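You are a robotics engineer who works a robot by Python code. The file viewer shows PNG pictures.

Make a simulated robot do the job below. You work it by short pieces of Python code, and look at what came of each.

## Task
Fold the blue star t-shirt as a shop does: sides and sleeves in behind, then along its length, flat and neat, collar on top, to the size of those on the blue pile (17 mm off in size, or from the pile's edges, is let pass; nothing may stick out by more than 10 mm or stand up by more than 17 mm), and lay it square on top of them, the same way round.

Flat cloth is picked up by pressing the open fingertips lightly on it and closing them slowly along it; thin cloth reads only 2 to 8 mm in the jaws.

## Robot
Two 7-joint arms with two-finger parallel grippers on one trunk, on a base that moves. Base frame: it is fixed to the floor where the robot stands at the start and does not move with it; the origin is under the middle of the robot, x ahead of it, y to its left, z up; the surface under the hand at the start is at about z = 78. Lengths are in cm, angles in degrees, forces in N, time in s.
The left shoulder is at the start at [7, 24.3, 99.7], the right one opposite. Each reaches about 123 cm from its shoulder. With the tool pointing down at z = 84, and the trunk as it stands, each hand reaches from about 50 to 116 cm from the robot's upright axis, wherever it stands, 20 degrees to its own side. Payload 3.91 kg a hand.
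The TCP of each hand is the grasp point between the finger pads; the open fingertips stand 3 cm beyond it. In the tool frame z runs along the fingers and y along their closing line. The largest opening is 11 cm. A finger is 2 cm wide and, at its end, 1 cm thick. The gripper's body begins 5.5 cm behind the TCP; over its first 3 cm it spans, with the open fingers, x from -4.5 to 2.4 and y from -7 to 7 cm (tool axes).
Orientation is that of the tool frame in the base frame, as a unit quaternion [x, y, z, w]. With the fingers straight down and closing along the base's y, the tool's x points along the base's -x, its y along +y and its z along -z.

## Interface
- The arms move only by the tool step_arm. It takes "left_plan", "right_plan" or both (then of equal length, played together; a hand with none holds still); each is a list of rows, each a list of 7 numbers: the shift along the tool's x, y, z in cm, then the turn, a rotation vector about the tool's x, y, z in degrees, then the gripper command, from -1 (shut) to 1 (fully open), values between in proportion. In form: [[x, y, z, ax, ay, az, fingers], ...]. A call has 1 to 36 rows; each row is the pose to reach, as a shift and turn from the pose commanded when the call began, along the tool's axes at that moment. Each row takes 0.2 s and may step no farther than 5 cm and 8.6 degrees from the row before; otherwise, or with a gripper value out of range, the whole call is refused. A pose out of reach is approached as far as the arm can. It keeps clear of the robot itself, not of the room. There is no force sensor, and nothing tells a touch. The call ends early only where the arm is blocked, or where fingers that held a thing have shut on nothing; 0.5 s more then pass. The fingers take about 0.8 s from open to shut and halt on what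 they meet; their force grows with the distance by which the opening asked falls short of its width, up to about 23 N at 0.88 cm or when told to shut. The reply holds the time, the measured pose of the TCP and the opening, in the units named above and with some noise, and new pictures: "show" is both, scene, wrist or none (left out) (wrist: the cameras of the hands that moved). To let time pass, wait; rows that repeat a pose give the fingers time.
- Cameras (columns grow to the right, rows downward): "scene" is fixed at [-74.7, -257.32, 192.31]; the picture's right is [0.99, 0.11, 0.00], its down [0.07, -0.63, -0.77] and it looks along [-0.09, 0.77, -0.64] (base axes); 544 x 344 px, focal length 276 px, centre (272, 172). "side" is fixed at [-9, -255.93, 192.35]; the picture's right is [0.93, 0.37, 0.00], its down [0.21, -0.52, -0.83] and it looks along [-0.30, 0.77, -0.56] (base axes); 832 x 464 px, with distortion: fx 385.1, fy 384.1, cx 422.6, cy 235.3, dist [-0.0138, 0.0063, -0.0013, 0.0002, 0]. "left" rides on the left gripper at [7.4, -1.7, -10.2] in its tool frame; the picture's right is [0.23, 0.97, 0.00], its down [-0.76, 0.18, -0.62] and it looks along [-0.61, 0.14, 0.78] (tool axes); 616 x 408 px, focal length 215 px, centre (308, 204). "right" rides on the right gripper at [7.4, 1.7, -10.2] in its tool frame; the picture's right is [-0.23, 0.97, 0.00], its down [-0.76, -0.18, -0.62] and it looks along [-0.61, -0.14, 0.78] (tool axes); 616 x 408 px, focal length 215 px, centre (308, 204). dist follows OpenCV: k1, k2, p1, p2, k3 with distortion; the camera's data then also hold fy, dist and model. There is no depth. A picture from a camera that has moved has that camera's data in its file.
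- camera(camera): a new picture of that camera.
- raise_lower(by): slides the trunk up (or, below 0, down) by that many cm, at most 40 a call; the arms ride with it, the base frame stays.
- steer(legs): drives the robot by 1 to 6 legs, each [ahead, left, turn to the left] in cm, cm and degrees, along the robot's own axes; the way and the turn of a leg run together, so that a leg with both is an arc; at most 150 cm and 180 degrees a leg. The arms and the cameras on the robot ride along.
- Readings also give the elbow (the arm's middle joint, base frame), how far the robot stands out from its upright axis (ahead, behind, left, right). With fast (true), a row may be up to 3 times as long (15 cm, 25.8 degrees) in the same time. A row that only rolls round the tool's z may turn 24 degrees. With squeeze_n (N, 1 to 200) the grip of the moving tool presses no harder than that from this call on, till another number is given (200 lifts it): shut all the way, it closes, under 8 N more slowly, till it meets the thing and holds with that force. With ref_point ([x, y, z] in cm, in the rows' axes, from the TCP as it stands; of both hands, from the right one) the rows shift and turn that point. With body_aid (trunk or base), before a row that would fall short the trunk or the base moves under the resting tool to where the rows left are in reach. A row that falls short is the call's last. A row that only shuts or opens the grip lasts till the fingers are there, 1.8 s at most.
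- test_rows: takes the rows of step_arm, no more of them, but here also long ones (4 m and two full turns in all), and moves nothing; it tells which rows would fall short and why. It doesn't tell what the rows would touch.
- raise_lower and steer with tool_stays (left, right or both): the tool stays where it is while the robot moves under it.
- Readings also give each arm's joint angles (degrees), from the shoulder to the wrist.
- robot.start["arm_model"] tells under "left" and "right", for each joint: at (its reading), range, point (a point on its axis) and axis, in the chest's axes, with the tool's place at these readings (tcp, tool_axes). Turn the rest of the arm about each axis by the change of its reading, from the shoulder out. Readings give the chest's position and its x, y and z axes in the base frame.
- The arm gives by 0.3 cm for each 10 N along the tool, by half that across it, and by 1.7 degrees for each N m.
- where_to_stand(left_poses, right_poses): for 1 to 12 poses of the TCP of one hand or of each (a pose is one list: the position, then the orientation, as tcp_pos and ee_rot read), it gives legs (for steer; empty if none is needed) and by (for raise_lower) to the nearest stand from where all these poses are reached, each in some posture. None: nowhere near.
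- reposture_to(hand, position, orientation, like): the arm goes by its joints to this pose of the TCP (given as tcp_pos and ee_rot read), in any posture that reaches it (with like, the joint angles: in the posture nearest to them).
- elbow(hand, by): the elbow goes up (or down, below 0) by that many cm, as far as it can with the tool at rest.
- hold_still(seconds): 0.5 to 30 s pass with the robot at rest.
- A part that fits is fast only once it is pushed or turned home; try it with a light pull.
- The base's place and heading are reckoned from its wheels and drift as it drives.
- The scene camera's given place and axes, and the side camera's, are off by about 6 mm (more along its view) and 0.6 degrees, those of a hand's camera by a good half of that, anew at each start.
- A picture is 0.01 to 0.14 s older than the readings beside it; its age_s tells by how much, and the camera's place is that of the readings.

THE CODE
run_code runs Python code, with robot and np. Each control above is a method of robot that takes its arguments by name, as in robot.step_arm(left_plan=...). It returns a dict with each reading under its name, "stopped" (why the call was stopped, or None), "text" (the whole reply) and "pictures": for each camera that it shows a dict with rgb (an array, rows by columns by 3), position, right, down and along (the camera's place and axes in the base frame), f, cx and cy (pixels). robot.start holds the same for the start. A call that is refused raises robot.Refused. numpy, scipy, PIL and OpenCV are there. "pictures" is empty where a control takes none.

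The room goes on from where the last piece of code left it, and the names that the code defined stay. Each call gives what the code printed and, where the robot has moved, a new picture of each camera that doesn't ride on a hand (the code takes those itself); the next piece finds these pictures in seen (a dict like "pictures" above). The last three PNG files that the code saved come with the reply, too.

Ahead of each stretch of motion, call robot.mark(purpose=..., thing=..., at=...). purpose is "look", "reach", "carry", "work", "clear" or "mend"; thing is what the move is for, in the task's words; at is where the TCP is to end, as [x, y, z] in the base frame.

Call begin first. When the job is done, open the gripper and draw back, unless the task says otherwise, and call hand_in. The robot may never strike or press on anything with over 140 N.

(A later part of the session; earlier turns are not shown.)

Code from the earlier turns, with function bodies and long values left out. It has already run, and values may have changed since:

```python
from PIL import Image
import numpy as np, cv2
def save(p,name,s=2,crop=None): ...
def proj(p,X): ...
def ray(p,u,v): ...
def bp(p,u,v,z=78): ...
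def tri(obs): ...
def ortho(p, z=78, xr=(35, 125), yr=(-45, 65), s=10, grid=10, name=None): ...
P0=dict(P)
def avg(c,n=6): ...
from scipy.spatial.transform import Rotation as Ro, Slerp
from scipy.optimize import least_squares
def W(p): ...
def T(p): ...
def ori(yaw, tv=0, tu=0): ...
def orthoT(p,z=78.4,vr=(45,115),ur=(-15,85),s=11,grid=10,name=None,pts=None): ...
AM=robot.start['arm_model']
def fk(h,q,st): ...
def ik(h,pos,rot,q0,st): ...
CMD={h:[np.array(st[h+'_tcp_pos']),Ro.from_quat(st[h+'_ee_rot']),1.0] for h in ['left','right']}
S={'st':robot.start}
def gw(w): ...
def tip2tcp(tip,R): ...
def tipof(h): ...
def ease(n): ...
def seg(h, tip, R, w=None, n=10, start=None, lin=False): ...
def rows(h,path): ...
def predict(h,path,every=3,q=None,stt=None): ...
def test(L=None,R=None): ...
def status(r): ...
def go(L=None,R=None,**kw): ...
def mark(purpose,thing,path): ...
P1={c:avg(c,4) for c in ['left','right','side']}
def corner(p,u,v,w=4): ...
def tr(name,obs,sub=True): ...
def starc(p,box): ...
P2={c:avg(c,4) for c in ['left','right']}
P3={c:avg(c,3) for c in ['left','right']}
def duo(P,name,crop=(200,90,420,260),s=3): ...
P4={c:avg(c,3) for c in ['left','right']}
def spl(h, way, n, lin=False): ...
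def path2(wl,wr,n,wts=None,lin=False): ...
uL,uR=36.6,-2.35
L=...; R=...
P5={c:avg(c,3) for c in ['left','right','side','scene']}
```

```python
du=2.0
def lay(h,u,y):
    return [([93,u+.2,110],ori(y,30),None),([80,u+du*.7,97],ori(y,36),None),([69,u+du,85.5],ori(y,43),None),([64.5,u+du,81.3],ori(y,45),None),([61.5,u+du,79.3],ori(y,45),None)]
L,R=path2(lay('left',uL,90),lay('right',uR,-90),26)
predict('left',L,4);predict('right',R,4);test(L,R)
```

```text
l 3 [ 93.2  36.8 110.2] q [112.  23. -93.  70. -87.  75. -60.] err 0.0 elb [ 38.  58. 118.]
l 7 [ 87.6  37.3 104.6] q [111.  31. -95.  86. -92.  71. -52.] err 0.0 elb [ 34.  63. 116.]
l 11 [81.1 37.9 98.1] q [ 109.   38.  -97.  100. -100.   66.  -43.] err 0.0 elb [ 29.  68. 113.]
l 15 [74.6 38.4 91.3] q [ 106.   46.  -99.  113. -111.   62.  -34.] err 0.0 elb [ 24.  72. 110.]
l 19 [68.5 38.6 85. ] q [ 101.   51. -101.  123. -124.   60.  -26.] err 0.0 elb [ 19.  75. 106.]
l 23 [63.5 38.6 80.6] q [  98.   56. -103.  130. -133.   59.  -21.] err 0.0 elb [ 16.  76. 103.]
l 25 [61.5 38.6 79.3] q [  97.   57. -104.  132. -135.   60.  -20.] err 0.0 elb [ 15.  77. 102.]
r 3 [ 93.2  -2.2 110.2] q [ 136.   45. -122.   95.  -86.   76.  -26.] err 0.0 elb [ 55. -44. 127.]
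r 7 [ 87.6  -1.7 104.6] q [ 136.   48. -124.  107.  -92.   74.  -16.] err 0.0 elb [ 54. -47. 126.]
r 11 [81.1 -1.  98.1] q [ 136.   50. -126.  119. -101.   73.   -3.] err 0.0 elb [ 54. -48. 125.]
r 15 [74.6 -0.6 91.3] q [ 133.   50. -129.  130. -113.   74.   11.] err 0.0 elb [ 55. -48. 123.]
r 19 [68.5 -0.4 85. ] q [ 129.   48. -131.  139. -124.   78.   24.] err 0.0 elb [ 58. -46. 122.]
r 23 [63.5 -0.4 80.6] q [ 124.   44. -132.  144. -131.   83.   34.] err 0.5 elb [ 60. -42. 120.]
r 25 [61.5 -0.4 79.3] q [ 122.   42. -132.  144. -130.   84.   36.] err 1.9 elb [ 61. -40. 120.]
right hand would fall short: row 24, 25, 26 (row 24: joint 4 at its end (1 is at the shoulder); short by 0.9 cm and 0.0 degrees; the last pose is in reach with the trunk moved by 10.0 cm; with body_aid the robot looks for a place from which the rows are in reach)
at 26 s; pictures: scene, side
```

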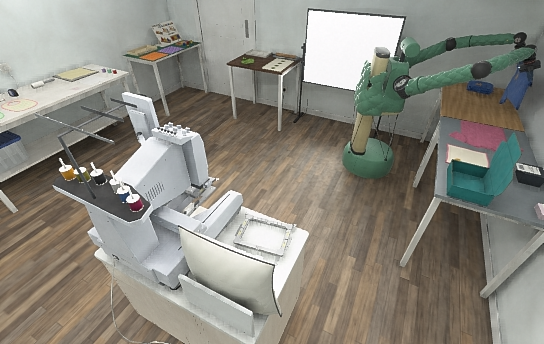

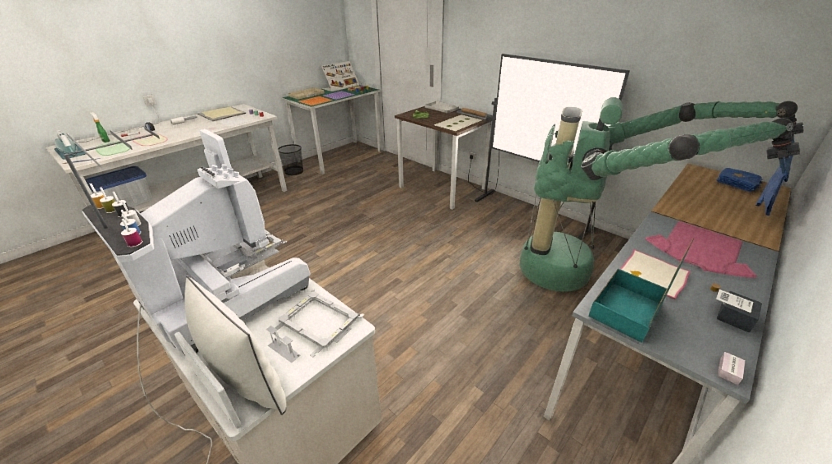

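```python
import copy
def shifted(stt,dz=0,base=None):
    s=dict(stt);pc=np.array(stt['chest position'],float)+[0,0,dz];A=np.array(stt['chest axes'])
    if base is not None: # base = (dv,du,dheading)
        o=np.r_[stt['robot x, y, heading'][:2],0];Rz=Ro.from_euler('z',base[2],degrees=True)
        pc=Rz.apply(pc-o)+o+W([base[0],base[1],0]);A=Rz.apply(A)
    s['chest position']=pc;s['chest axes']=A;return s
def elbow_up(h,q,stt,by):
    p,Rm,pts=fk(h,q,stt);z0=pts[3][2];lo,hi=np.array(AM[h]['range']).T
    def f(x):
        p2,R2,pt=fk(h,x,stt);return np.r_[p2-p,np.degrees(Ro.from_matrix(R2@Rm.T).as_rotvec())*.5,(pt[3][2]-z0-by)*.3,(x-q)*.001]
    return least_squares(f,q,bounds=(lo,hi)).x
s2=shifted(S['st'],10)
qL=ik('left',*CMD['left'][:2],S['st']['left_joint angles'],s2)[0];qR=ik('right',*CMD['right'][:2],S['st']['right_joint angles'],s2)[0]
print(T(fk('left',qL,s2)[2][3]))
for by in (0,10,15):
    q=elbow_up('left',qL,s2,by);print(by,q.round());predict('left',L,13,q,s2)
predict('right',R,13,qR,s2)
# whiteboard
tr('wb top right',[(P0['side'],629,70),(P0['scene'],407,17)],False)
tr('wb top left',[(P0['side'],501,55),(P0['scene'],308,9)],False)
```

```text
[ 40.98613179  55.39197731 125.34131047]
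0 [108.  19. -95.  65. -88.  73. -63.]
l 12 [79.4 38.  96.4] q [ 102.   41. -101.  105. -110.   60.  -37.] err 0.0 elb [ 28.  70. 118.]
l 25 [61.5 38.6 79.3] q [  88.   56. -106.  130. -148.   57.  -16.] err 0.0 elb [ 16.  77. 107.]
10 [ 121.   15. -121.   65.  -65.   59.  -66.]
l 12 [79.4 38.  96.4] q [ 128.   29. -136.  105.  -98.   36.  -29.] err 0.0 elb [ 28.  61. 137.]
l 25 [61.5 38.6 79.3] q [ 111.   47. -134.  130. -153.   48.    4.] err 0.0 elb [ 21.  73. 121.]
15 [ 128.   10. -136.   65.  -48.   52.  -72.]
l 12 [79.4 38.  96.4] q [ 134.   22. -147.  105.  -92.   25.  -27.] err 0.0 elb [ 29.  55. 143.]
l 25 [61.5 38.6 79.3] q [ 115.   44. -140.  130. -155.   46.   10.] err 0.0 elb [ 23.  72. 124.]
r 12 [79.4 -0.9 96.4] q [ 128.   50. -130.  124. -114.   70.    7.] err 0.0 elb [ 57. -47. 131.]
r 25 [61.5 -0.4 79.3] q [ 110.   41. -135.  144. -145.   87.   42.] err 0.0 elb [ 65. -39. 121.]
wb top right [  0.76  55.91 138.97] [array([ 0.1, -0.5]), array([-0. ,  0.3])]
wb top left [-100.14   58.14  137.8 ] [array([ 0.1, -1.2]), array([-0. ,  0.9])]
at 26 s; pictures: none, as the robot has not moved
```

```python
s2=shifted(S['st'],0,(-1,-11,-13))
qL=ik('left',*CMD['left'][:2],S['st']['left_joint angles'],s2);qR=ik('right',*CMD['right'][:2],S['st']['right_joint angles'],s2);print(qL,qR)
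predict('left',L,9,qL[0],s2);predict('right',R,9,qR[0],s2)
print(Ro.from_euler('z',6.5,degrees=True).apply(W([-1,-11,0])))
tr('teal lid top',[(P0['side'],694,238),(P0['scene'],514,134)],False)
```

```text
(array([114.1114516 ,  38.30612927, -94.60807734,  62.9822679 ,
       -86.71211207,  81.09998409, -71.32576308]), np.float64(0.003666474151508178)) (array([ 125.43560038,   15.13160863, -113.16924705,   67.68160246,
        -76.83731186,   75.76492412,  -34.90828081]), np.float64(0.009730423763913523))
l 8 [ 86.   37.4 103.1] q [112.  55. -97.  92. -95.  72. -58.] err 0.0 elb [ 30.  60. 112.]
l 17 [71.5 38.6 88. ] q [ 105.   74. -101.  119. -114.   59.  -44.] err 0.0 elb [ 15.  67. 104.]
l 25 [61.5 38.6 79.3] q [  99.   85. -105.  132. -129.   53.  -36.] err 0.0 elb [  6.  68. 100.]
r 8 [ 86.   -1.5 103.1] q [ 128.   21. -118.   95.  -88.   67.  -12.] err 0.0 elb [ 52. -46. 130.]
r 17 [71.5 -0.4 88. ] q [ 127.   19. -123.  120. -111.   67.   22.] err 0.0 elb [ 53. -44. 129.]
r 25 [61.5 -0.4 79.3] q [ 122.   13. -125.  131. -123.   75.   41.] err 0.0 elb [ 56. -38. 126.]
[ -3.44150524 -10.49552484   0.        ]
teal lid top [ 76.42 -95.45 113.87] [array([-0.2,  0.6]), array([ 0.1, -0.4])]
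at 26 s; pictures: none, as the robot has not moved
```

```python
def vplane(p,a,b):
    n=np.cross(ray(p,*a),ray(p,*b));n/=np.linalg.norm(n);return T(n),T(p['position'])
for nm,p,a in [('P1',P1['left'],(1060/2,170/2)),('P1b',P1['left'],(1232/2,332/2)),('P2',P2['left'],(1170/2,568/2)),('P2b',P2['left'],(1232/2,618/2)),('side',P0['side'],(629,70)),('side2',P0['side'],(616,125)),('scene',P0['scene'],(407,17))]:
    d=T(ray(p,*a));c=T(p['position'])
    print(nm,c.round(1),d.round(3),'at v=1:',(c+d*(1-c[0])/d[0]).round(1),'at u=62:',(c+d*(62-c[1])/d[1]).round(1))
save(P5['side'],'s.png',5,(470,40,720,230));save(P1['left'],'l.png',6,(470,40,616,260))
```

```text
P1 [ 84.3  42.3 114.7] [-0.681  0.194 -0.706] at v=1: [ 1.  66.1 28.3] at u=62: [15.3 62.  43. ]
P1b [ 84.3  42.3 114.7] [-0.853  0.249 -0.458] at v=1: [ 1.  66.6 70. ] at u=62: [16.8 62.  78.4]
P2 [90.5 29.2 93.9] [-0.874  0.358 -0.328] at v=1: [ 1.  65.9 60.3] at u=62: [10.6 62.  63.9]
P2b [90.5 29.2 93.9] [-0.895  0.361 -0.262] at v=1: [ 1.  65.4 67.6] at u=62: [ 9.3 62.  70.1]
side [  76.8 -244.3  192.4] [-0.242  0.955 -0.171] at v=1: [  1.   55.  138.9] at u=62: [ -0.8  62.  137.6]
side2 [  76.8 -244.3  192.4] [-0.231  0.931 -0.282] at v=1: [ 1.  61.8 99.6] at u=62: [ 0.9 62.  99.6]
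scene [  15.3 -267.5  192.3] [-0.044  0.986 -0.162] at v=1: [  1.   50.3 140.2] at u=62: [  0.5  62.  138.2]
at 26 s; pictures: s.png, l.png
```

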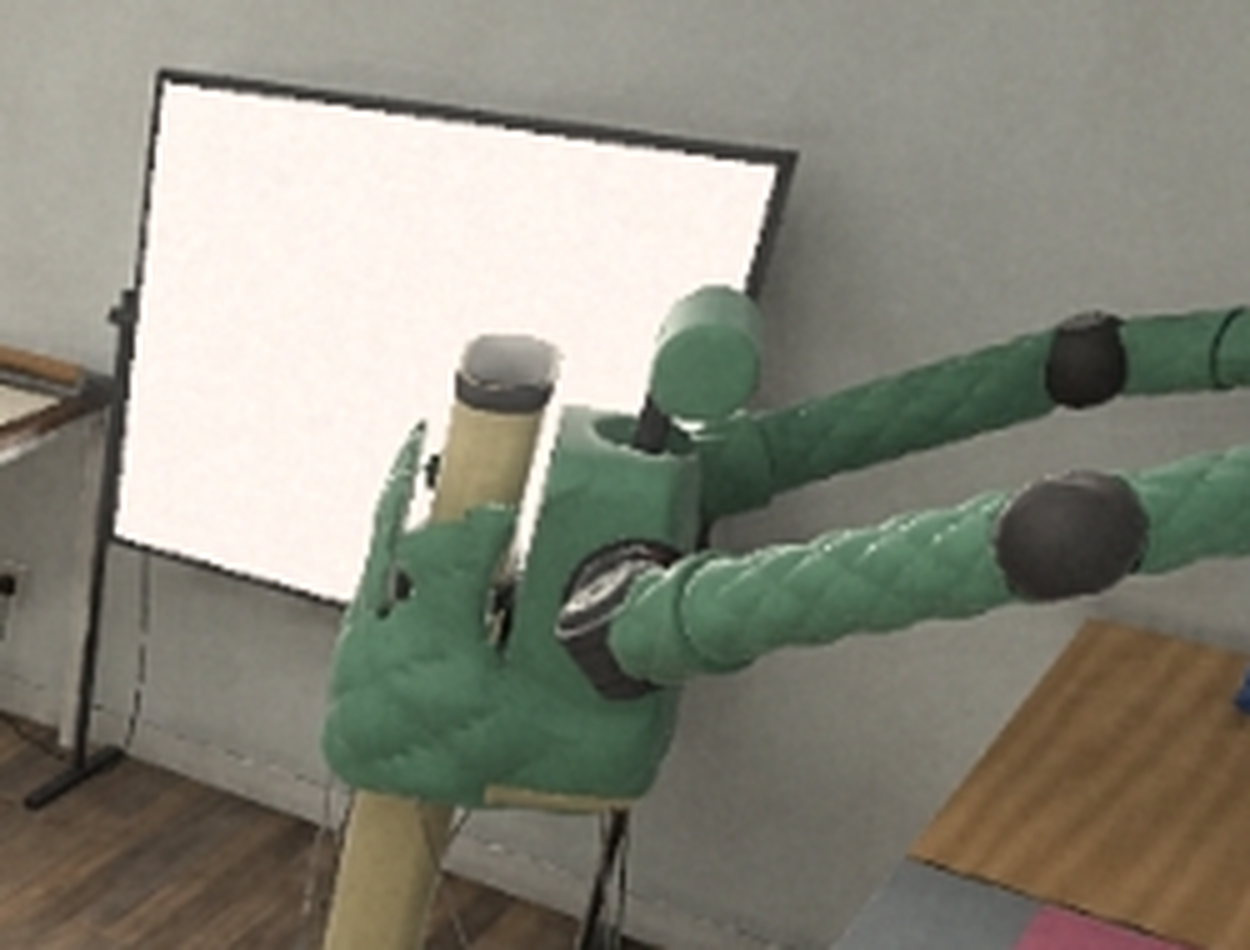

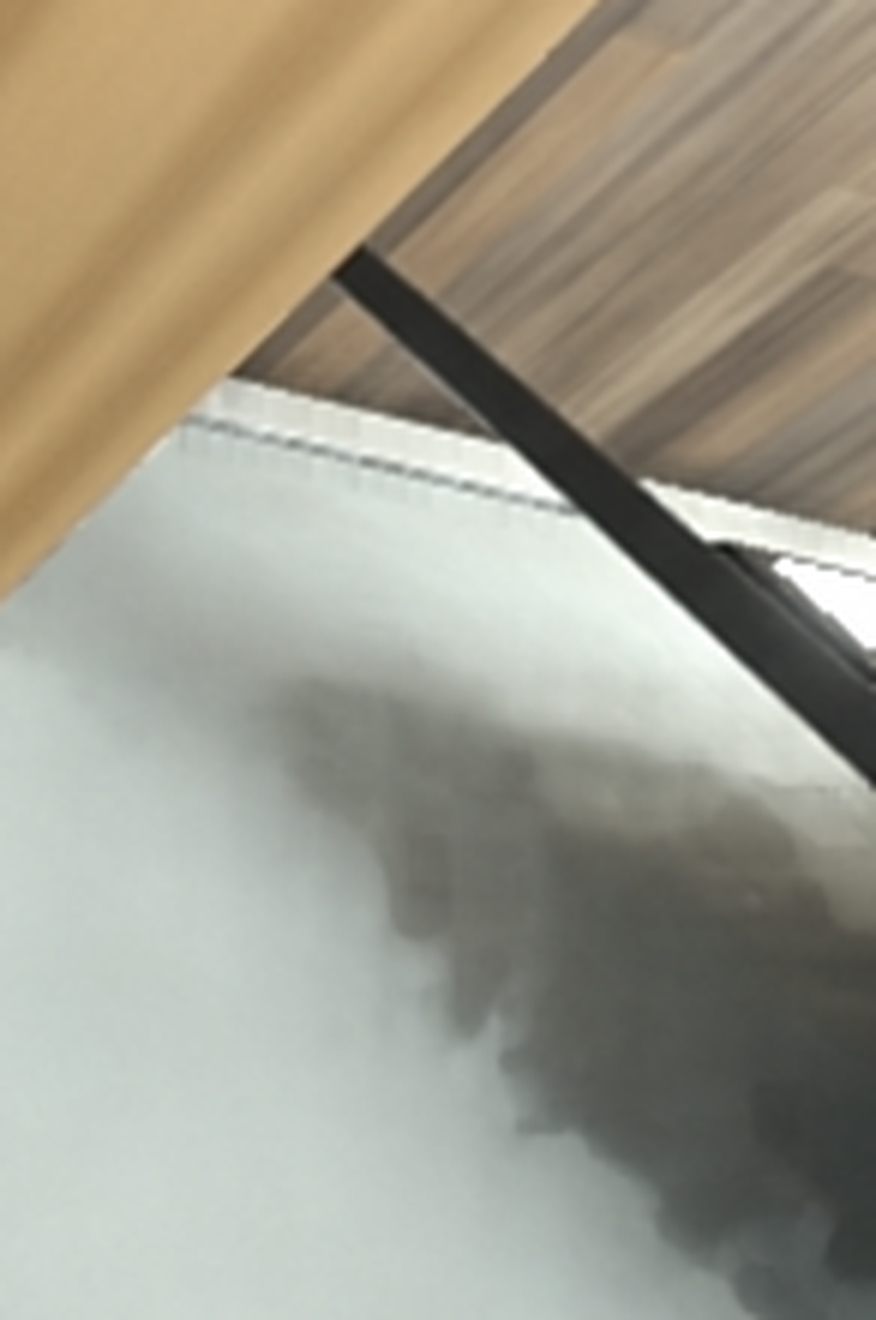

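```python
du=1.0
def lay(h,u,y):
    return [([99,u,113],ori(y,29),None),([95.5,u+.1,109.5],ori(y,30),None),([82,u+du*.7,97],ori(y,34),None),([70.5,u+du,85.8],ori(y,39),None),([66,u+du,81.4],ori(y,41),None),([63,u+du,79.2],ori(y,42),None)]
L,R=path2(lay('left',uL,90),lay('right',uR,-90),26)
for by in (0,8,12):
    q=elbow_up('left',np.array(S['st']['left_joint angles']),S['st'],by);print(by,q.round());predict('left',L,9,q)
predict('right',R,9);test(L,R)
```

```text
0 [113.  17. -92.  59. -85.  79. -66.]
l 8 [ 89.   37.  103.4] q [110.  29. -95.  84. -92.  70. -53.] err 0.0 elb [ 35.  62. 116.]
l 17 [73.2 37.6 88.4] q [ 105.   46. -101.  115. -112.   62.  -33.] err 0.0 elb [ 24.  72. 109.]
l 25 [63.  37.6 79.2] q [  98.   54. -104.  130. -131.   61.  -21.] err 0.0 elb [ 17.  76. 103.]
8 [ 125.   15. -116.   59.  -64.   68.  -69.]
l 8 [ 89.   37.  103.4] q [ 126.   24. -122.   84.  -73.   53.  -55.] err 0.0 elb [ 32.  57. 128.]
l 17 [73.2 37.6 88.4] q [ 129.   36. -132.  115. -105.   41.  -24.] err 0.0 elb [ 23.  65. 126.]
l 25 [63.  37.6 79.2] q [ 122.   46. -133.  130. -133.   46.   -5.] err 0.0 elb [ 20.  71. 119.]
12 [ 130.   11. -129.   59.  -50.   62.  -73.]
l 8 [ 89.   37.  103.4] q [ 134.   18. -137.   84.  -58.   44.  -61.] err 0.0 elb [ 31.  52. 134.]
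l 17 [73.2 37.6 88.4] q [ 139.   26. -147.  115. -102.   27.  -18.] err 0.0 elb [ 24.  58. 135.]
l 25 [63.  37.6 79.2] q [ 130.   39. -143.  130. -136.   40.    4.] err 0.0 elb [ 21.  68. 125.]
r 8 [ 89.   -2.  103.4] q [ 135.   48. -125.  106.  -93.   73.  -17.] err 0.0 elb [ 55. -47. 125.]
r 17 [73.2 -1.4 88.4] q [ 132.   51. -130.  132. -114.   74.   12.] err 0.0 elb [ 56. -49. 122.]
r 25 [63.  -1.4 79.2] q [ 123.   46. -132.  144. -129.   81.   32.] err 0.7 elb [ 60. -44. 119.]
right hand would fall short: row 26 (row 26: joint 4 at its end (1 is at the shoulder); short by 1.1 cm and 0.0 degrees; the last pose is in reach with the trunk moved by 5.0 cm; with body_aid the robot looks for a place from which the rows are in reach)
at 26 s; pictures: scene, side
```

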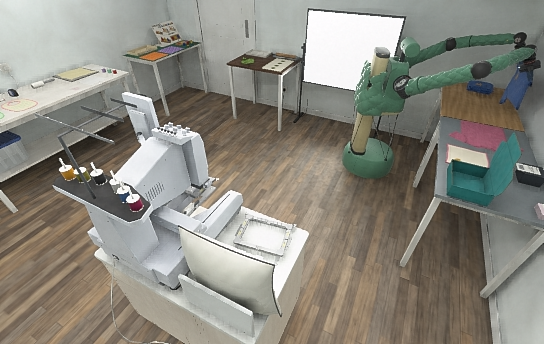

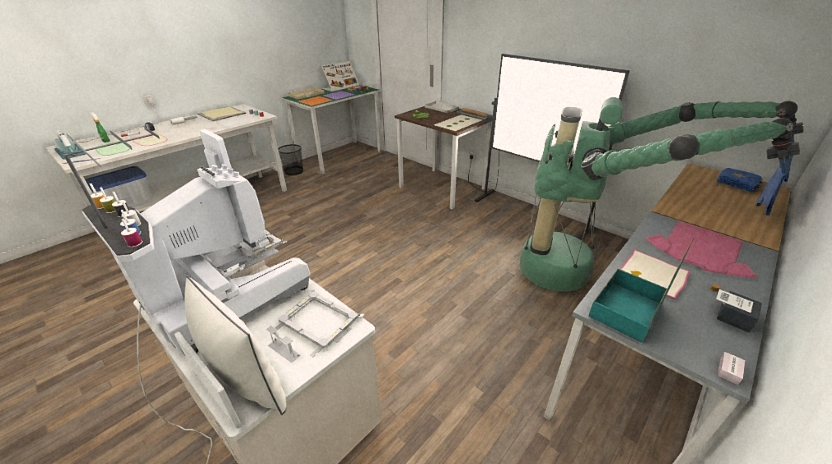

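```python
def lay(h,u,y):
    return [([102.5,u,113],ori(y,31),None),([99,u+.1,109.5],ori(y,32),None),([85.5,u+du*.7,97],ori(y,35),None),([74,u+du,85.8],ori(y,39),None),([69.5,u+du,81.4],ori(y,41),None),([66.3,u+du,79.2],ori(y,42),None)]
L,R=path2(lay('left',uL,90),lay('right',uR,-90),28)
mark('work','blue star t-shirt',L)
r=robot.elbow(hand='left',by=9);status(r)
predict('left',L,4);predict('right',R,14);test(L,R)
```

```text
t 27.9 stopped: None
left tip [ 96.9   36.64 114.13] d [-0.1   0.04  0.13] drot 0.2 w 0.4 q [ 126   14 -119   59  -60   66  -70] elb [ 37.  49. 130.]
right tip [ 96.83  -2.28 114.23] d [-0.17  0.07  0.23] drot 0.3 w 0.4 q [ 136   42 -121   87  -82   79  -32] elb [ 55. -42. 129.]
l 3 [102.5  36.6 113. ] q [ 120.    8. -119.   46.  -60.   65.  -76.] err 0.0 elb [ 42.  45. 125.]
l 7 [ 97.   36.8 107.6] q [ 124.   16. -122.   67.  -65.   56.  -65.] err 0.0 elb [ 37.  51. 128.]
l 11 [ 90.1  37.1 101.3] q [ 128.   22. -127.   84.  -72.   47.  -54.] err 0.0 elb [ 32.  56. 129.]
l 15 [82.9 37.4 94.5] q [ 131.   27. -134.   99.  -84.   38.  -41.] err 0.0 elb [ 28.  59. 130.]
l 19 [76.3 37.6 88. ] q [ 132.   30. -138.  111. -103.   34.  -23.] err 0.0 elb [ 26.  61. 130.]
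l 23 [70.7 37.6 82.4] q [ 128.   36. -138.  119. -122.   37.   -9.] err 0.0 elb [ 24.  66. 125.]
l 27 [66.3 37.6 79.2] q [ 125.   40. -137.  125. -132.   41.   -2.] err 0.0 elb [ 22.  69. 122.]
r 13 [86.5 -1.7 97.9] q [ 133.   49. -127.  113. -100.   70.   -9.] err 0.0 elb [ 55. -47. 124.]
r 27 [66.3 -1.4 79.2] q [ 123.   48. -133.  141. -131.   79.   29.] err 0.0 elb [ 59. -45. 118.]
every row is in reach
at 28 s; pictures: scene, side
```

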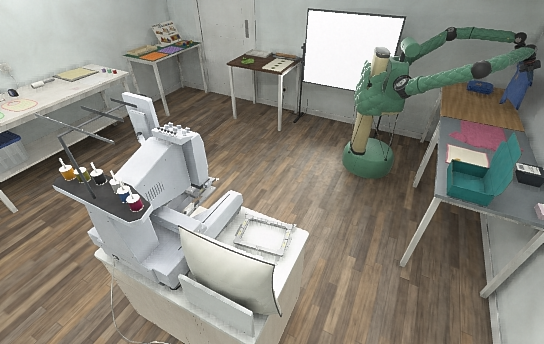

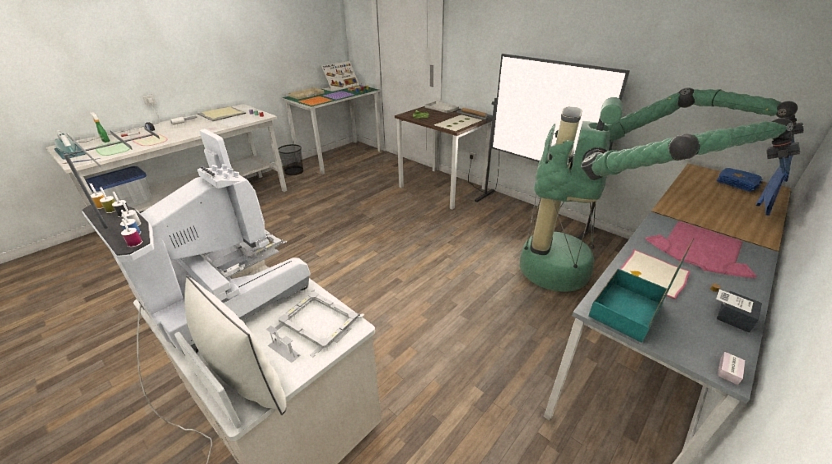

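```python
r=go(L,R)
P6={c:avg(c,3) for c in ['left','right','side']}
save(P6['left'],'l.png');save(P6['right'],'r.png');save(P6['side'],'s.png',8,(650,130,810,260))
```

```text
t 34.6 stopped: None
left tip [66.18 37.71 79.34] d [-0.12  0.11  0.14] drot 0.1 w 0.4 q [ 116   47 -125  126 -130   49  -11] elb [ 20.  72. 115.]
right tip [66.21 -1.31 79.34] d [-0.09  0.04  0.14] drot 0.3 w 0.4 q [ 118   51 -126  142 -131   84   26] elb [ 59. -47. 115.]
at 35 s; pictures: scene, side, l.png, r.png, s.png
```

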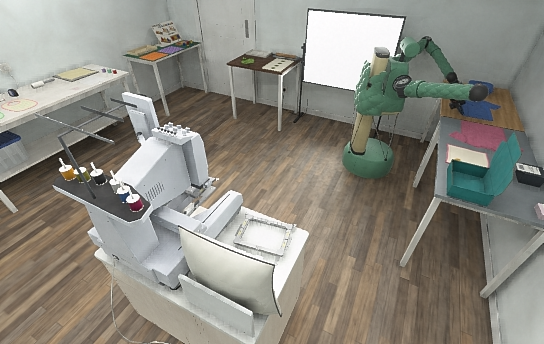

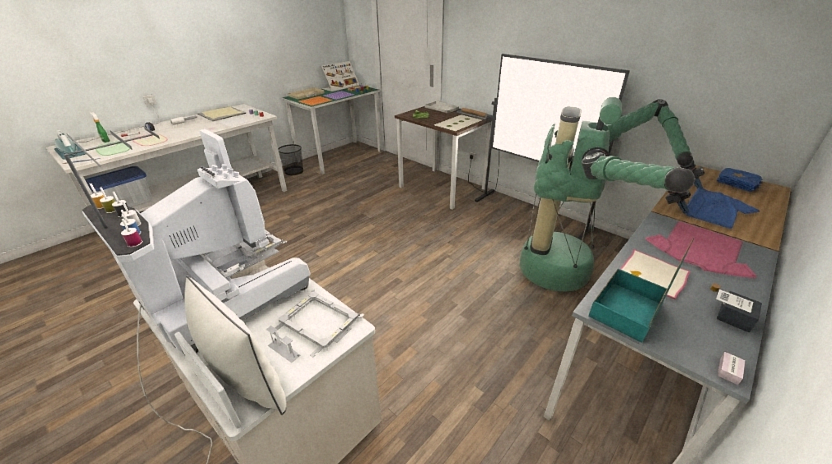

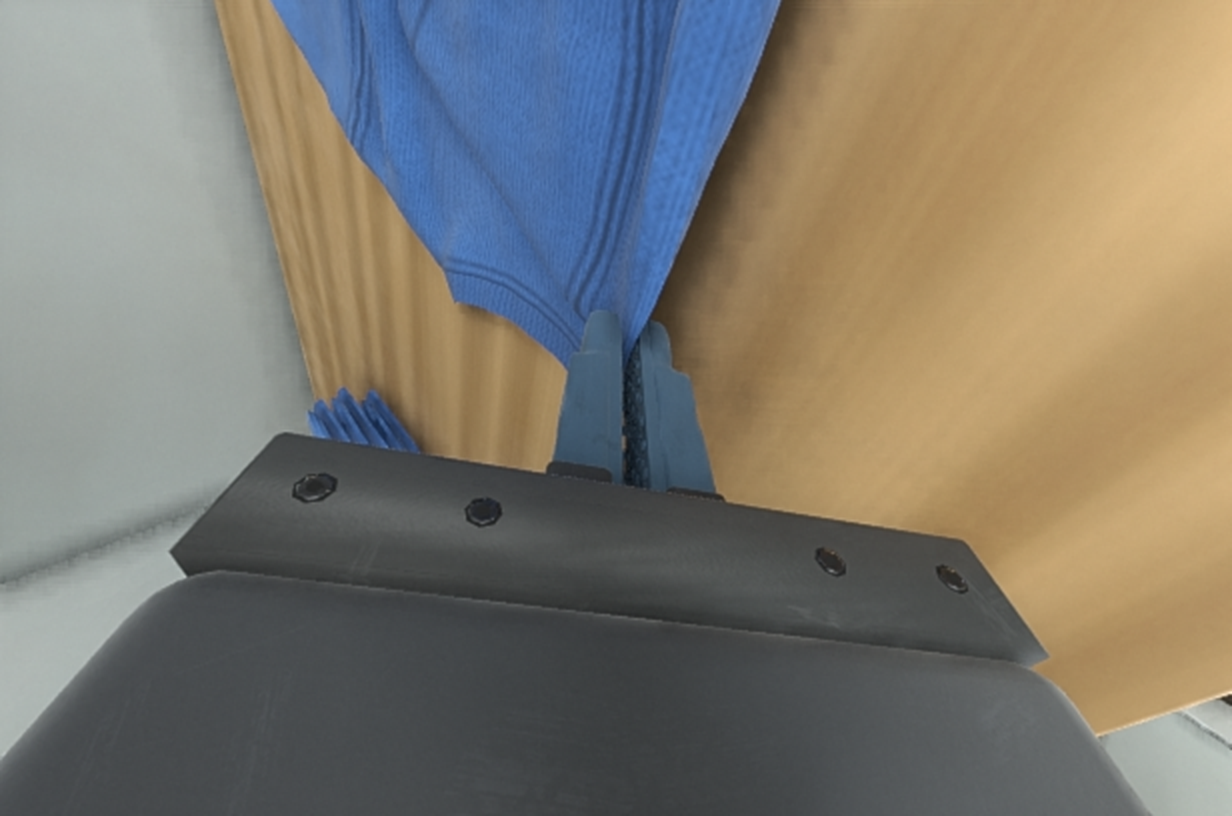

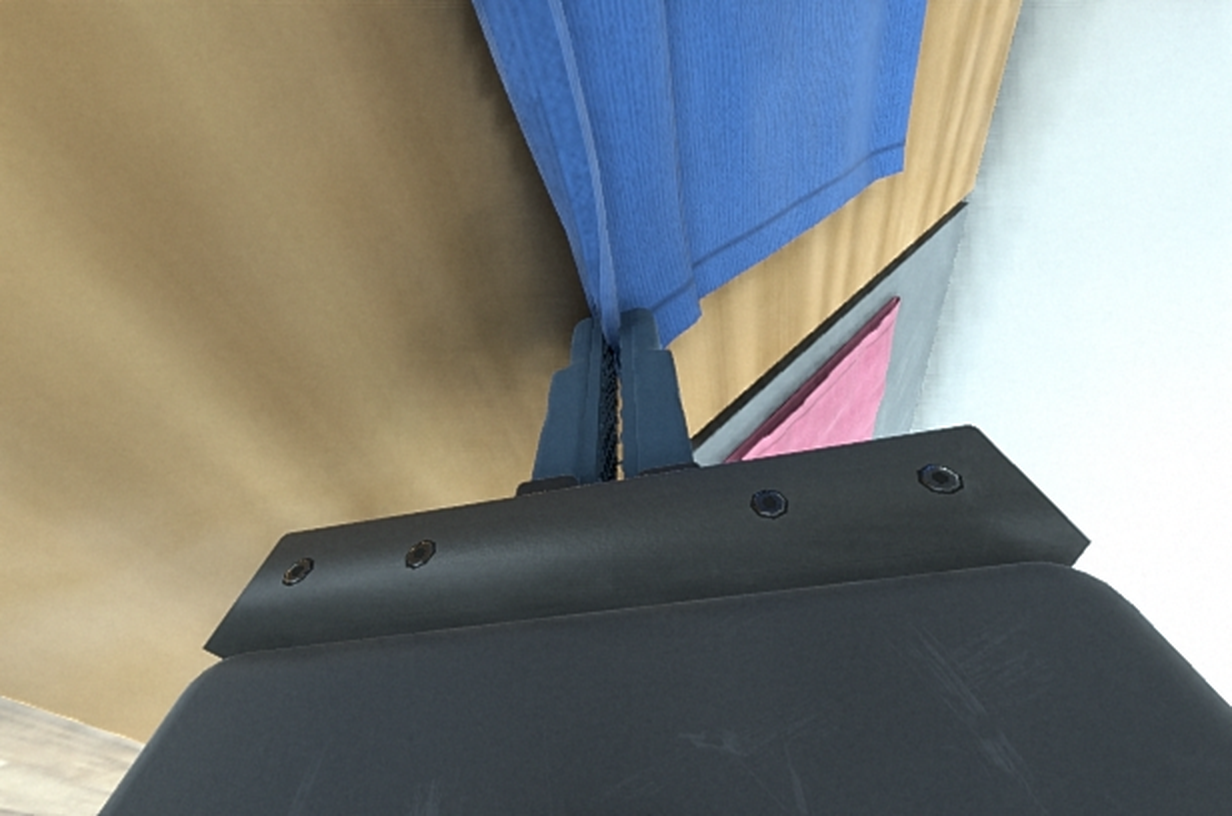

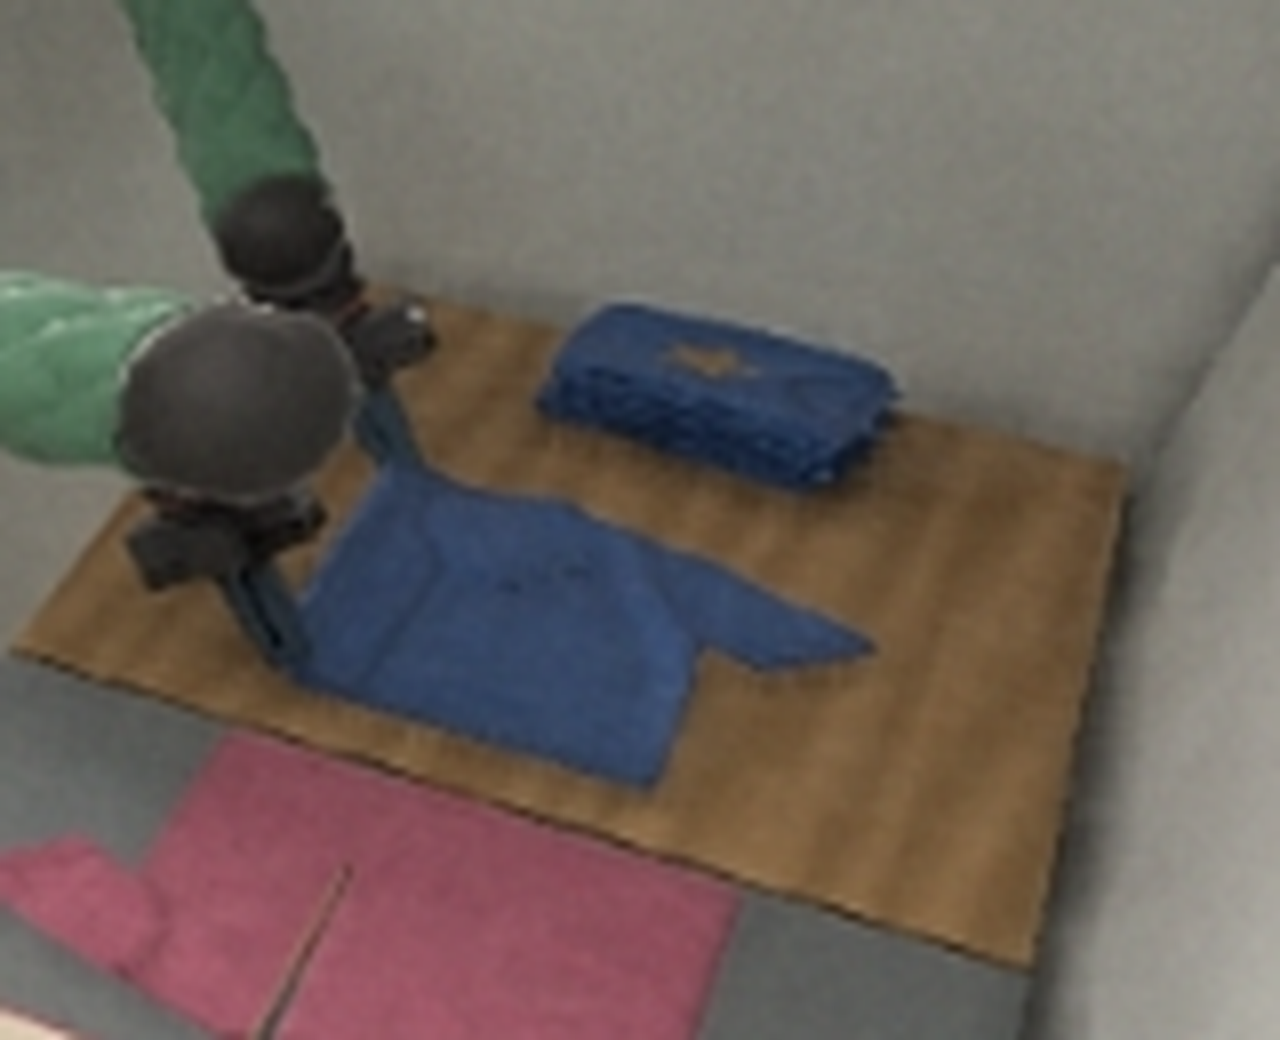

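```python
def rel(u,y,ue,tu):
    return [([67.0,u,79.9],ori(y,42),2.6),([65.2,u,80.0],ori(y,35),2.6),([63.3,u,81.2],ori(y,27),2.6),([64.5,u,87],ori(y,20),3.5),([79,ue,98],ori(y,5,tu),9)]
wl=rel(uL+du,90,31,-13);wr=rel(uR+du,-90,4,13)
L1,R1=path2(wl[:1],wr[:1],3)
mark('clear','blue star t-shirt',L1)
r=go(L1,R1)
L,R=path2(wl[1:],wr[1:],20,wts=[5,5,7,16])
test(L,R);predict('left',L,4)
mark('clear','blue star t-shirt',L)
r=go(L,R)
P7={c:avg(c,4) for c in ['left','right','side']}
orthoT(P7['left'],z=78.6,vr=(58,106),ur=(-8,48),s=20,grid=5,name='a.png');orthoT(P7['right'],z=78.6,vr=(58,106),ur=(-8,48),s=20,grid=5,name='b.png');save(P7['side'],'s.png',8,(650,130,810,260))
```

```text
t 35.8 stopped: None
left tip [66.88 37.65 79.98] d [-0.12  0.05  0.08] drot 0.2 w 2.6 q [ 117   46 -126  126 -129   49  -11] elb [ 20.  72. 116.]
right tip [66.94 -1.31 80.03] d [-0.06  0.04  0.13] drot 0.3 w 2.6 q [ 119   51 -126  142 -130   83   25] elb [ 59. -48. 115.]
every row is in reach
l 3 [65.2 37.6 80. ] q [ 119.   44. -127.  124. -117.   49.  -18.] err 0.0 elb [ 21.  71. 118.]
l 7 [63.5 37.6 82.7] q [ 123.   43. -126.  122.  -98.   54.  -30.] err 0.0 elb [ 21.  70. 120.]
l 11 [66.  37.2 89.7] q [ 125.   41. -121.  113.  -79.   61.  -43.] err 0.0 elb [ 22.  69. 122.]
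l 15 [72.6 34.2 94.9] q [ 121.   34. -115.   99.  -64.   68.  -53.] err 0.0 elb [ 27.  65. 122.]
l 19 [79. 31. 98.] q [ 118.   27. -111.   85.  -56.   74.  -58.] err 0.0 elb [ 33.  60. 122.]
t 40.3 stopped: None
left tip [78.93 31.03 98.16] d [-0.07  0.03  0.16] drot 0.2 w 9.0 q [ 118   28 -110   87  -57   75  -57] elb [ 33.  61. 122.]
right tip [78.93  3.94 98.15] d [-0.07 -0.06  0.15] drot 0.3 w 8.97 q [ 123   51 -110  108  -70   76  -17] elb [ 58. -48. 118.]
at 40 s; pictures: scene, side, a.png, b.png, s.png
```

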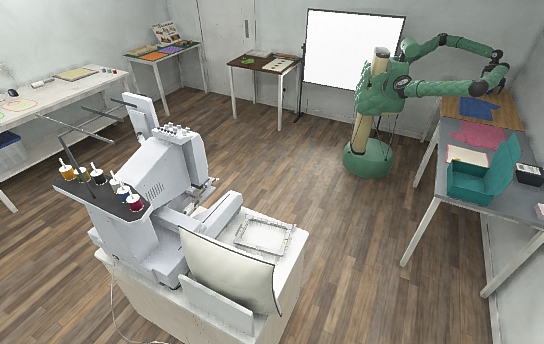

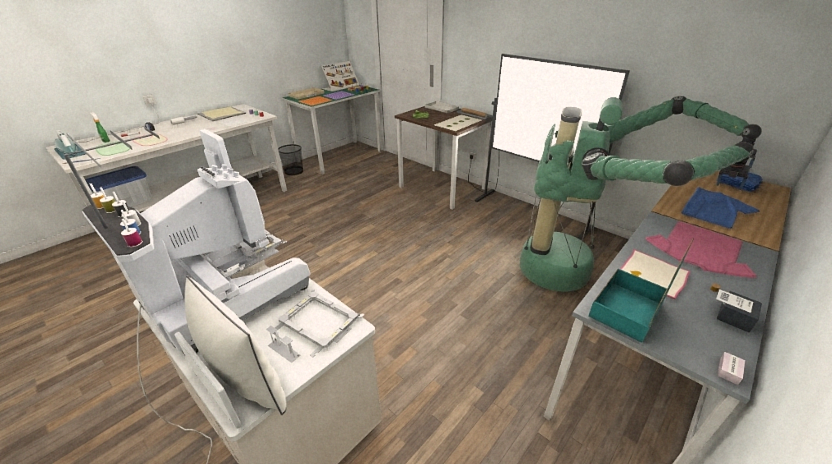

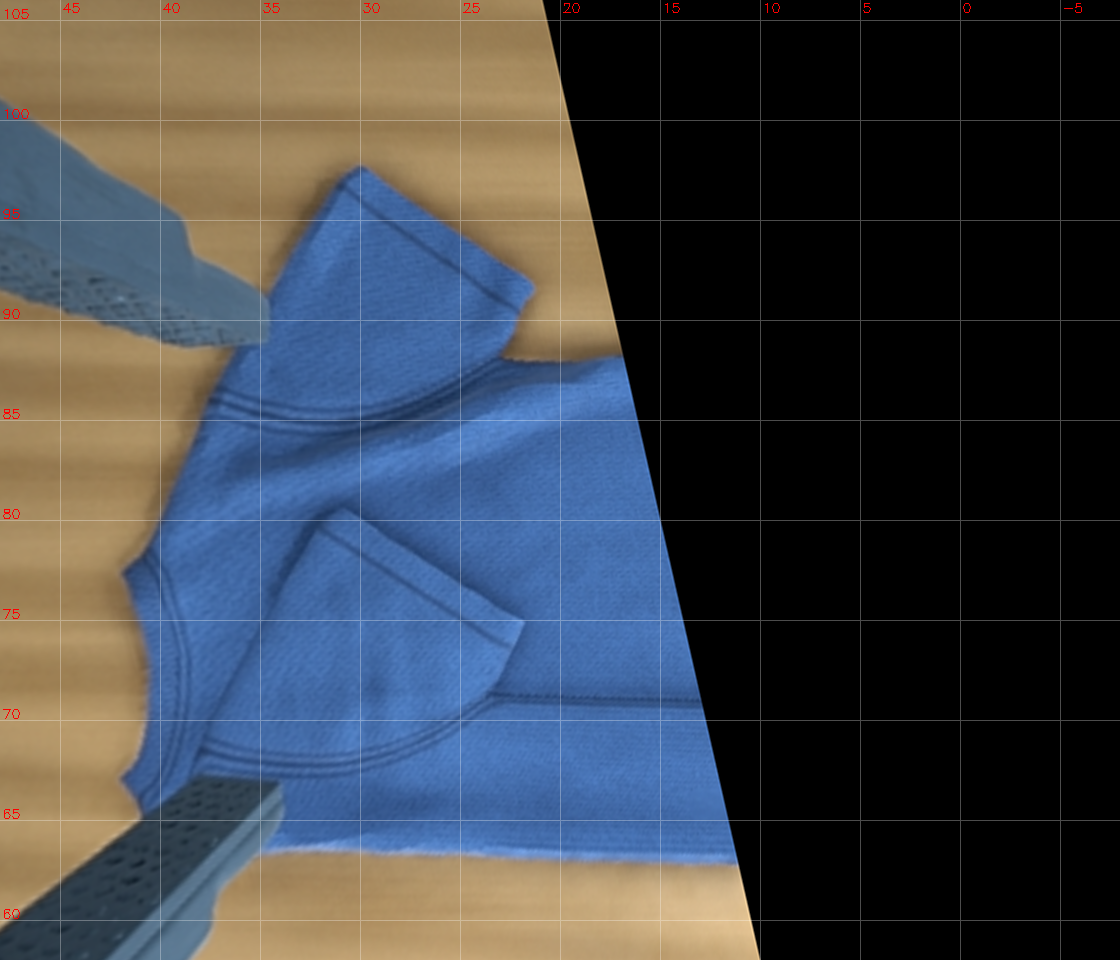

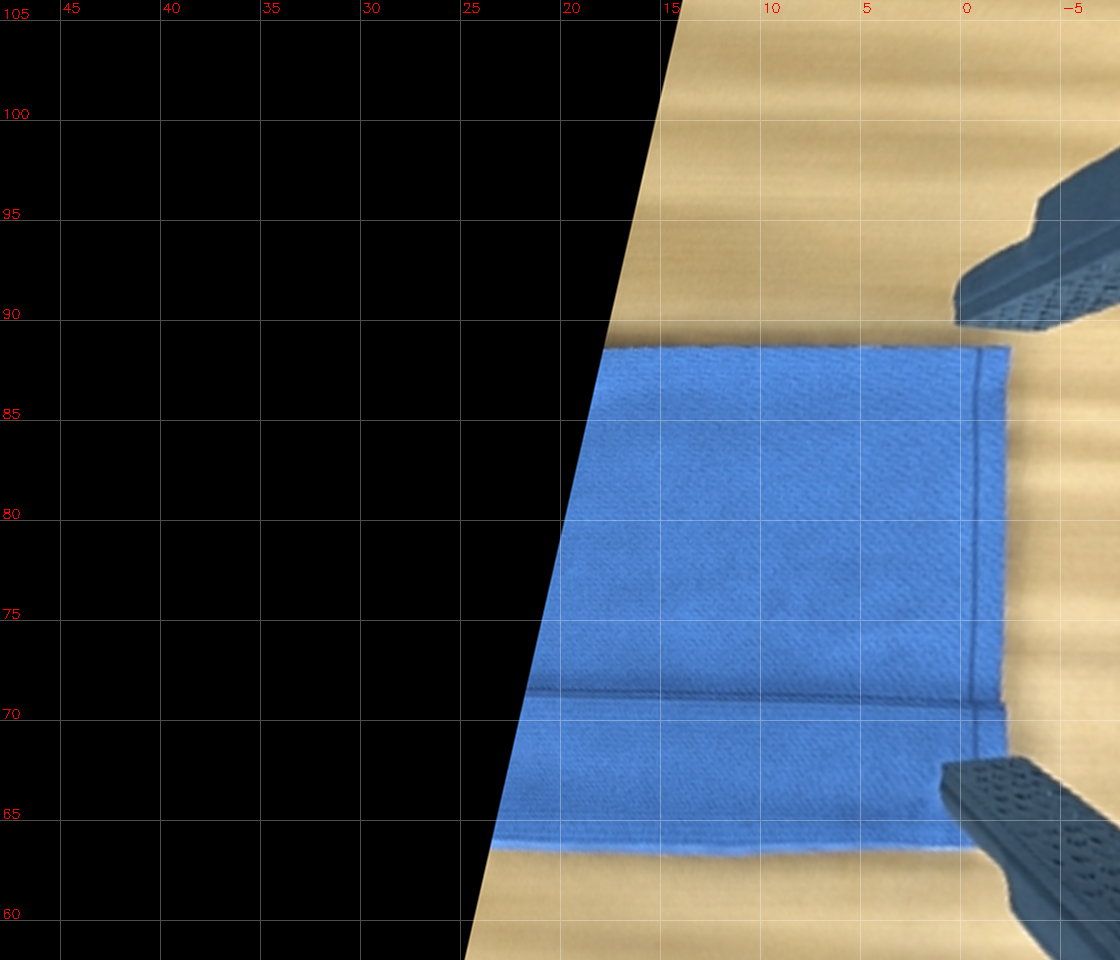

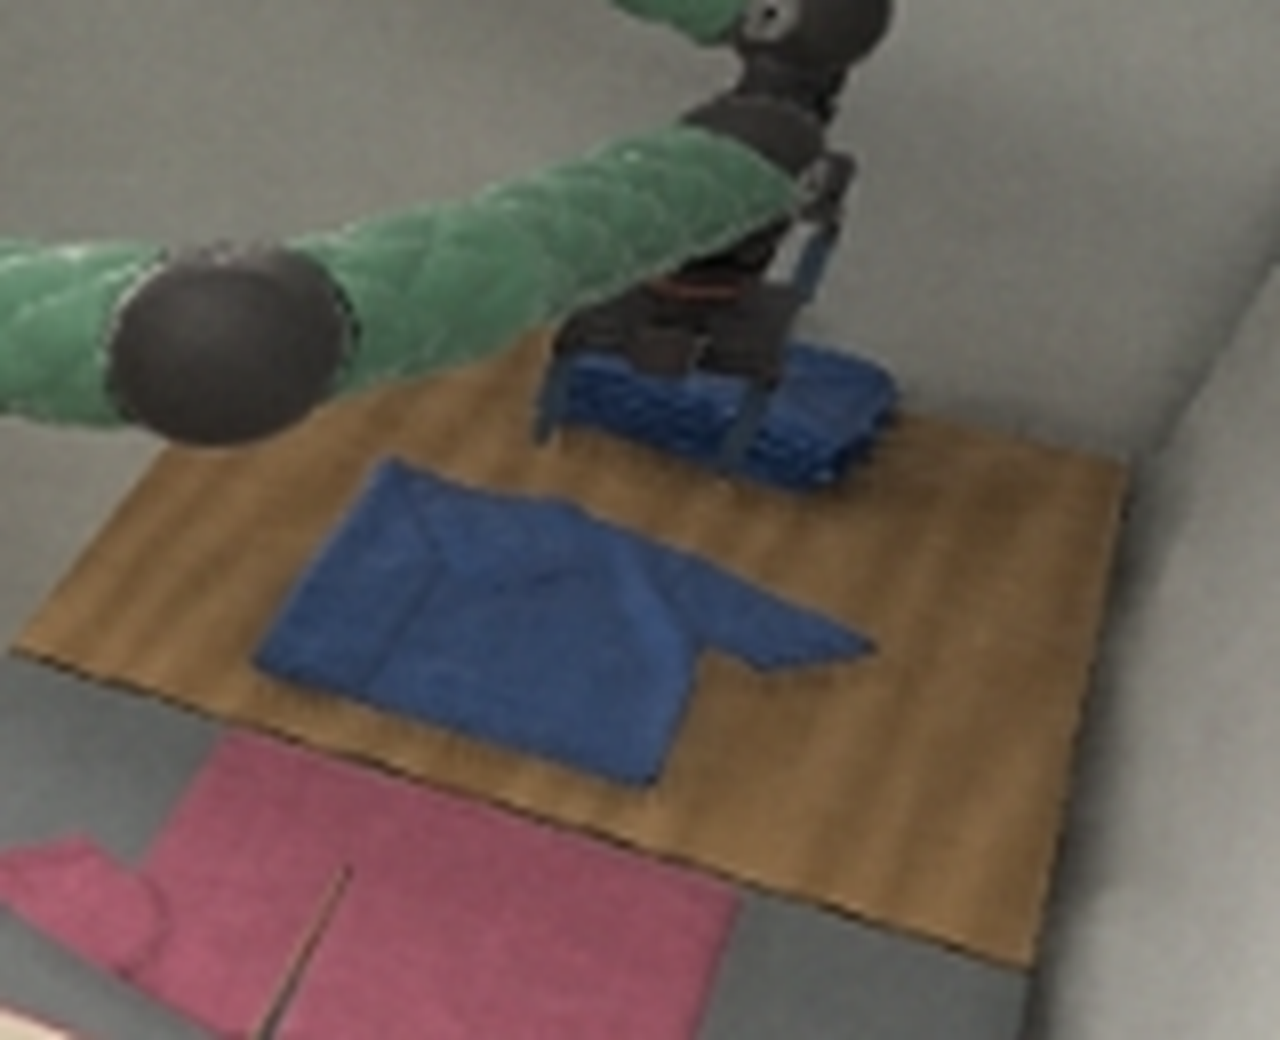

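```python
def oriT(yaw,tilt,head):
    # fingers lean by tilt toward heading head (deg from +v)
    return ori(yaw,tilt*np.cos(np.radians(head)),tilt*np.sin(np.radians(head)))
nS=np.array([0.821,-0.571,0]); padL=np.array([93.04,28.06,77.87]); padR=np.array([85.6,-0.9,77.87]); nR=np.array([1.,0,0])
w0=3.9
gL=padL+nS*w0/2; gR=padR+nR*w0/2
oL=oriT(55.2,-3,-34.8); oR=ori(-90,-3)
L,R=path2([(gL+[-2,.5,7],oL,w0),(gL+[0,0,1.8],oL,w0),(gL,oL,w0)],[(gR+[-1.5,.5,7],oR,w0),(gR+[0,0,1.8],oR,w0),(gR,oR,w0)],14,wts=[20,7,5])
predict('left',L,7);test(L,R)
mark('reach','blue star t-shirt sleeve and side',L)
r=go(L,R)
P8={c:avg(c,3) for c in ['left','right']}
duo(P8,'a.png',(160,40,460,260),2)
```

```text
l 6 [90.9 27.9 87.7] q [ 108.   10. -112.   61.  -64.   84.  -91.] err 0.0 elb [ 46.  48. 114.]
l 13 [94.6 26.9 77.9] q [ 101.    4. -114.   52.  -67.   82. -101.] err 0.0 elb [ 49.  43. 108.]
every row is in reach
t 43.4 stopped: None
left tip [94.57 26.99 78.15] d [-0.08  0.04  0.28] drot 0.3 w 3.9 q [ 101    5 -113   55  -68   82  -99] elb [ 48.  45. 109.]
right tip [87.48 -0.93 78.16] d [-0.07 -0.03  0.29] drot 0.2 w 3.9 q [ 111   47 -118   96  -75   78  -27] elb [ 62. -43. 112.]
at 43 s; pictures: scene, side, a.png
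```

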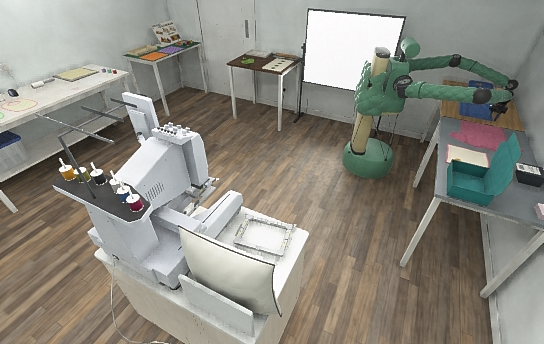

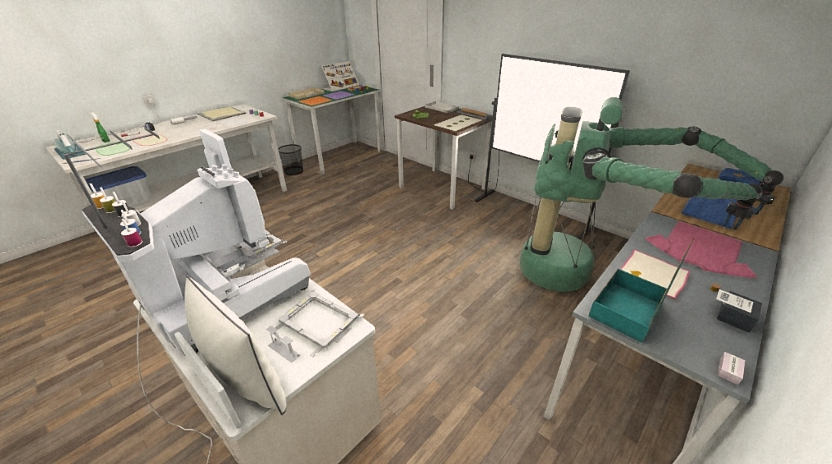

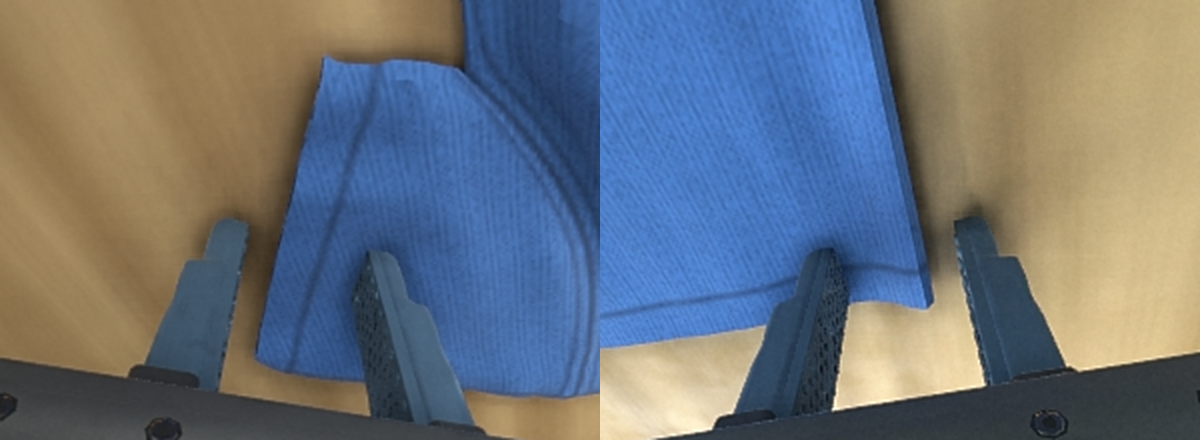

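```python
cL=padL+nS*0.45+[0,0,0.1]; cR=padR+nR*0.45+[0,0,0.1]
L=seg('left',cL,oriT(55.2,-1,-34.8),w=0.4,n=8,lin=True);R=seg('right',cR,ori(-90,-1),w=0.4,n=8,lin=True)
L+=[(L[-1][0],L[-1][1],-1)];R+=[(R[-1][0],R[-1][1],-1)]
mark('work','blue star t-shirt sleeve and side',L)
r=go(L,R)
P9={c:avg(c,3) for c in ['left','right']}
duo(P9,'a.png',(200,50,420,260),3)
orthoT(P9['right'],z=78.6,vr=(58,106),ur=(-8,22),s=20,grid=5,name='b.png')
```

```text
t 50.5 stopped: None
left tip [93.35 27.8  78.26] d [-0.06 -0.    0.29] drot 0.2 w 0.45 q [ 103    8 -114   60  -68   78  -98] elb [ 47.  47. 110.]
right tip [85.96 -0.88 78.26] d [-0.09  0.02  0.29] drot 0.2 w 0.28 q [ 112   47 -119   99  -77   76  -24] elb [ 62. -44. 113.]
at 51 s; pictures: scene, side, a.png, b.png
```

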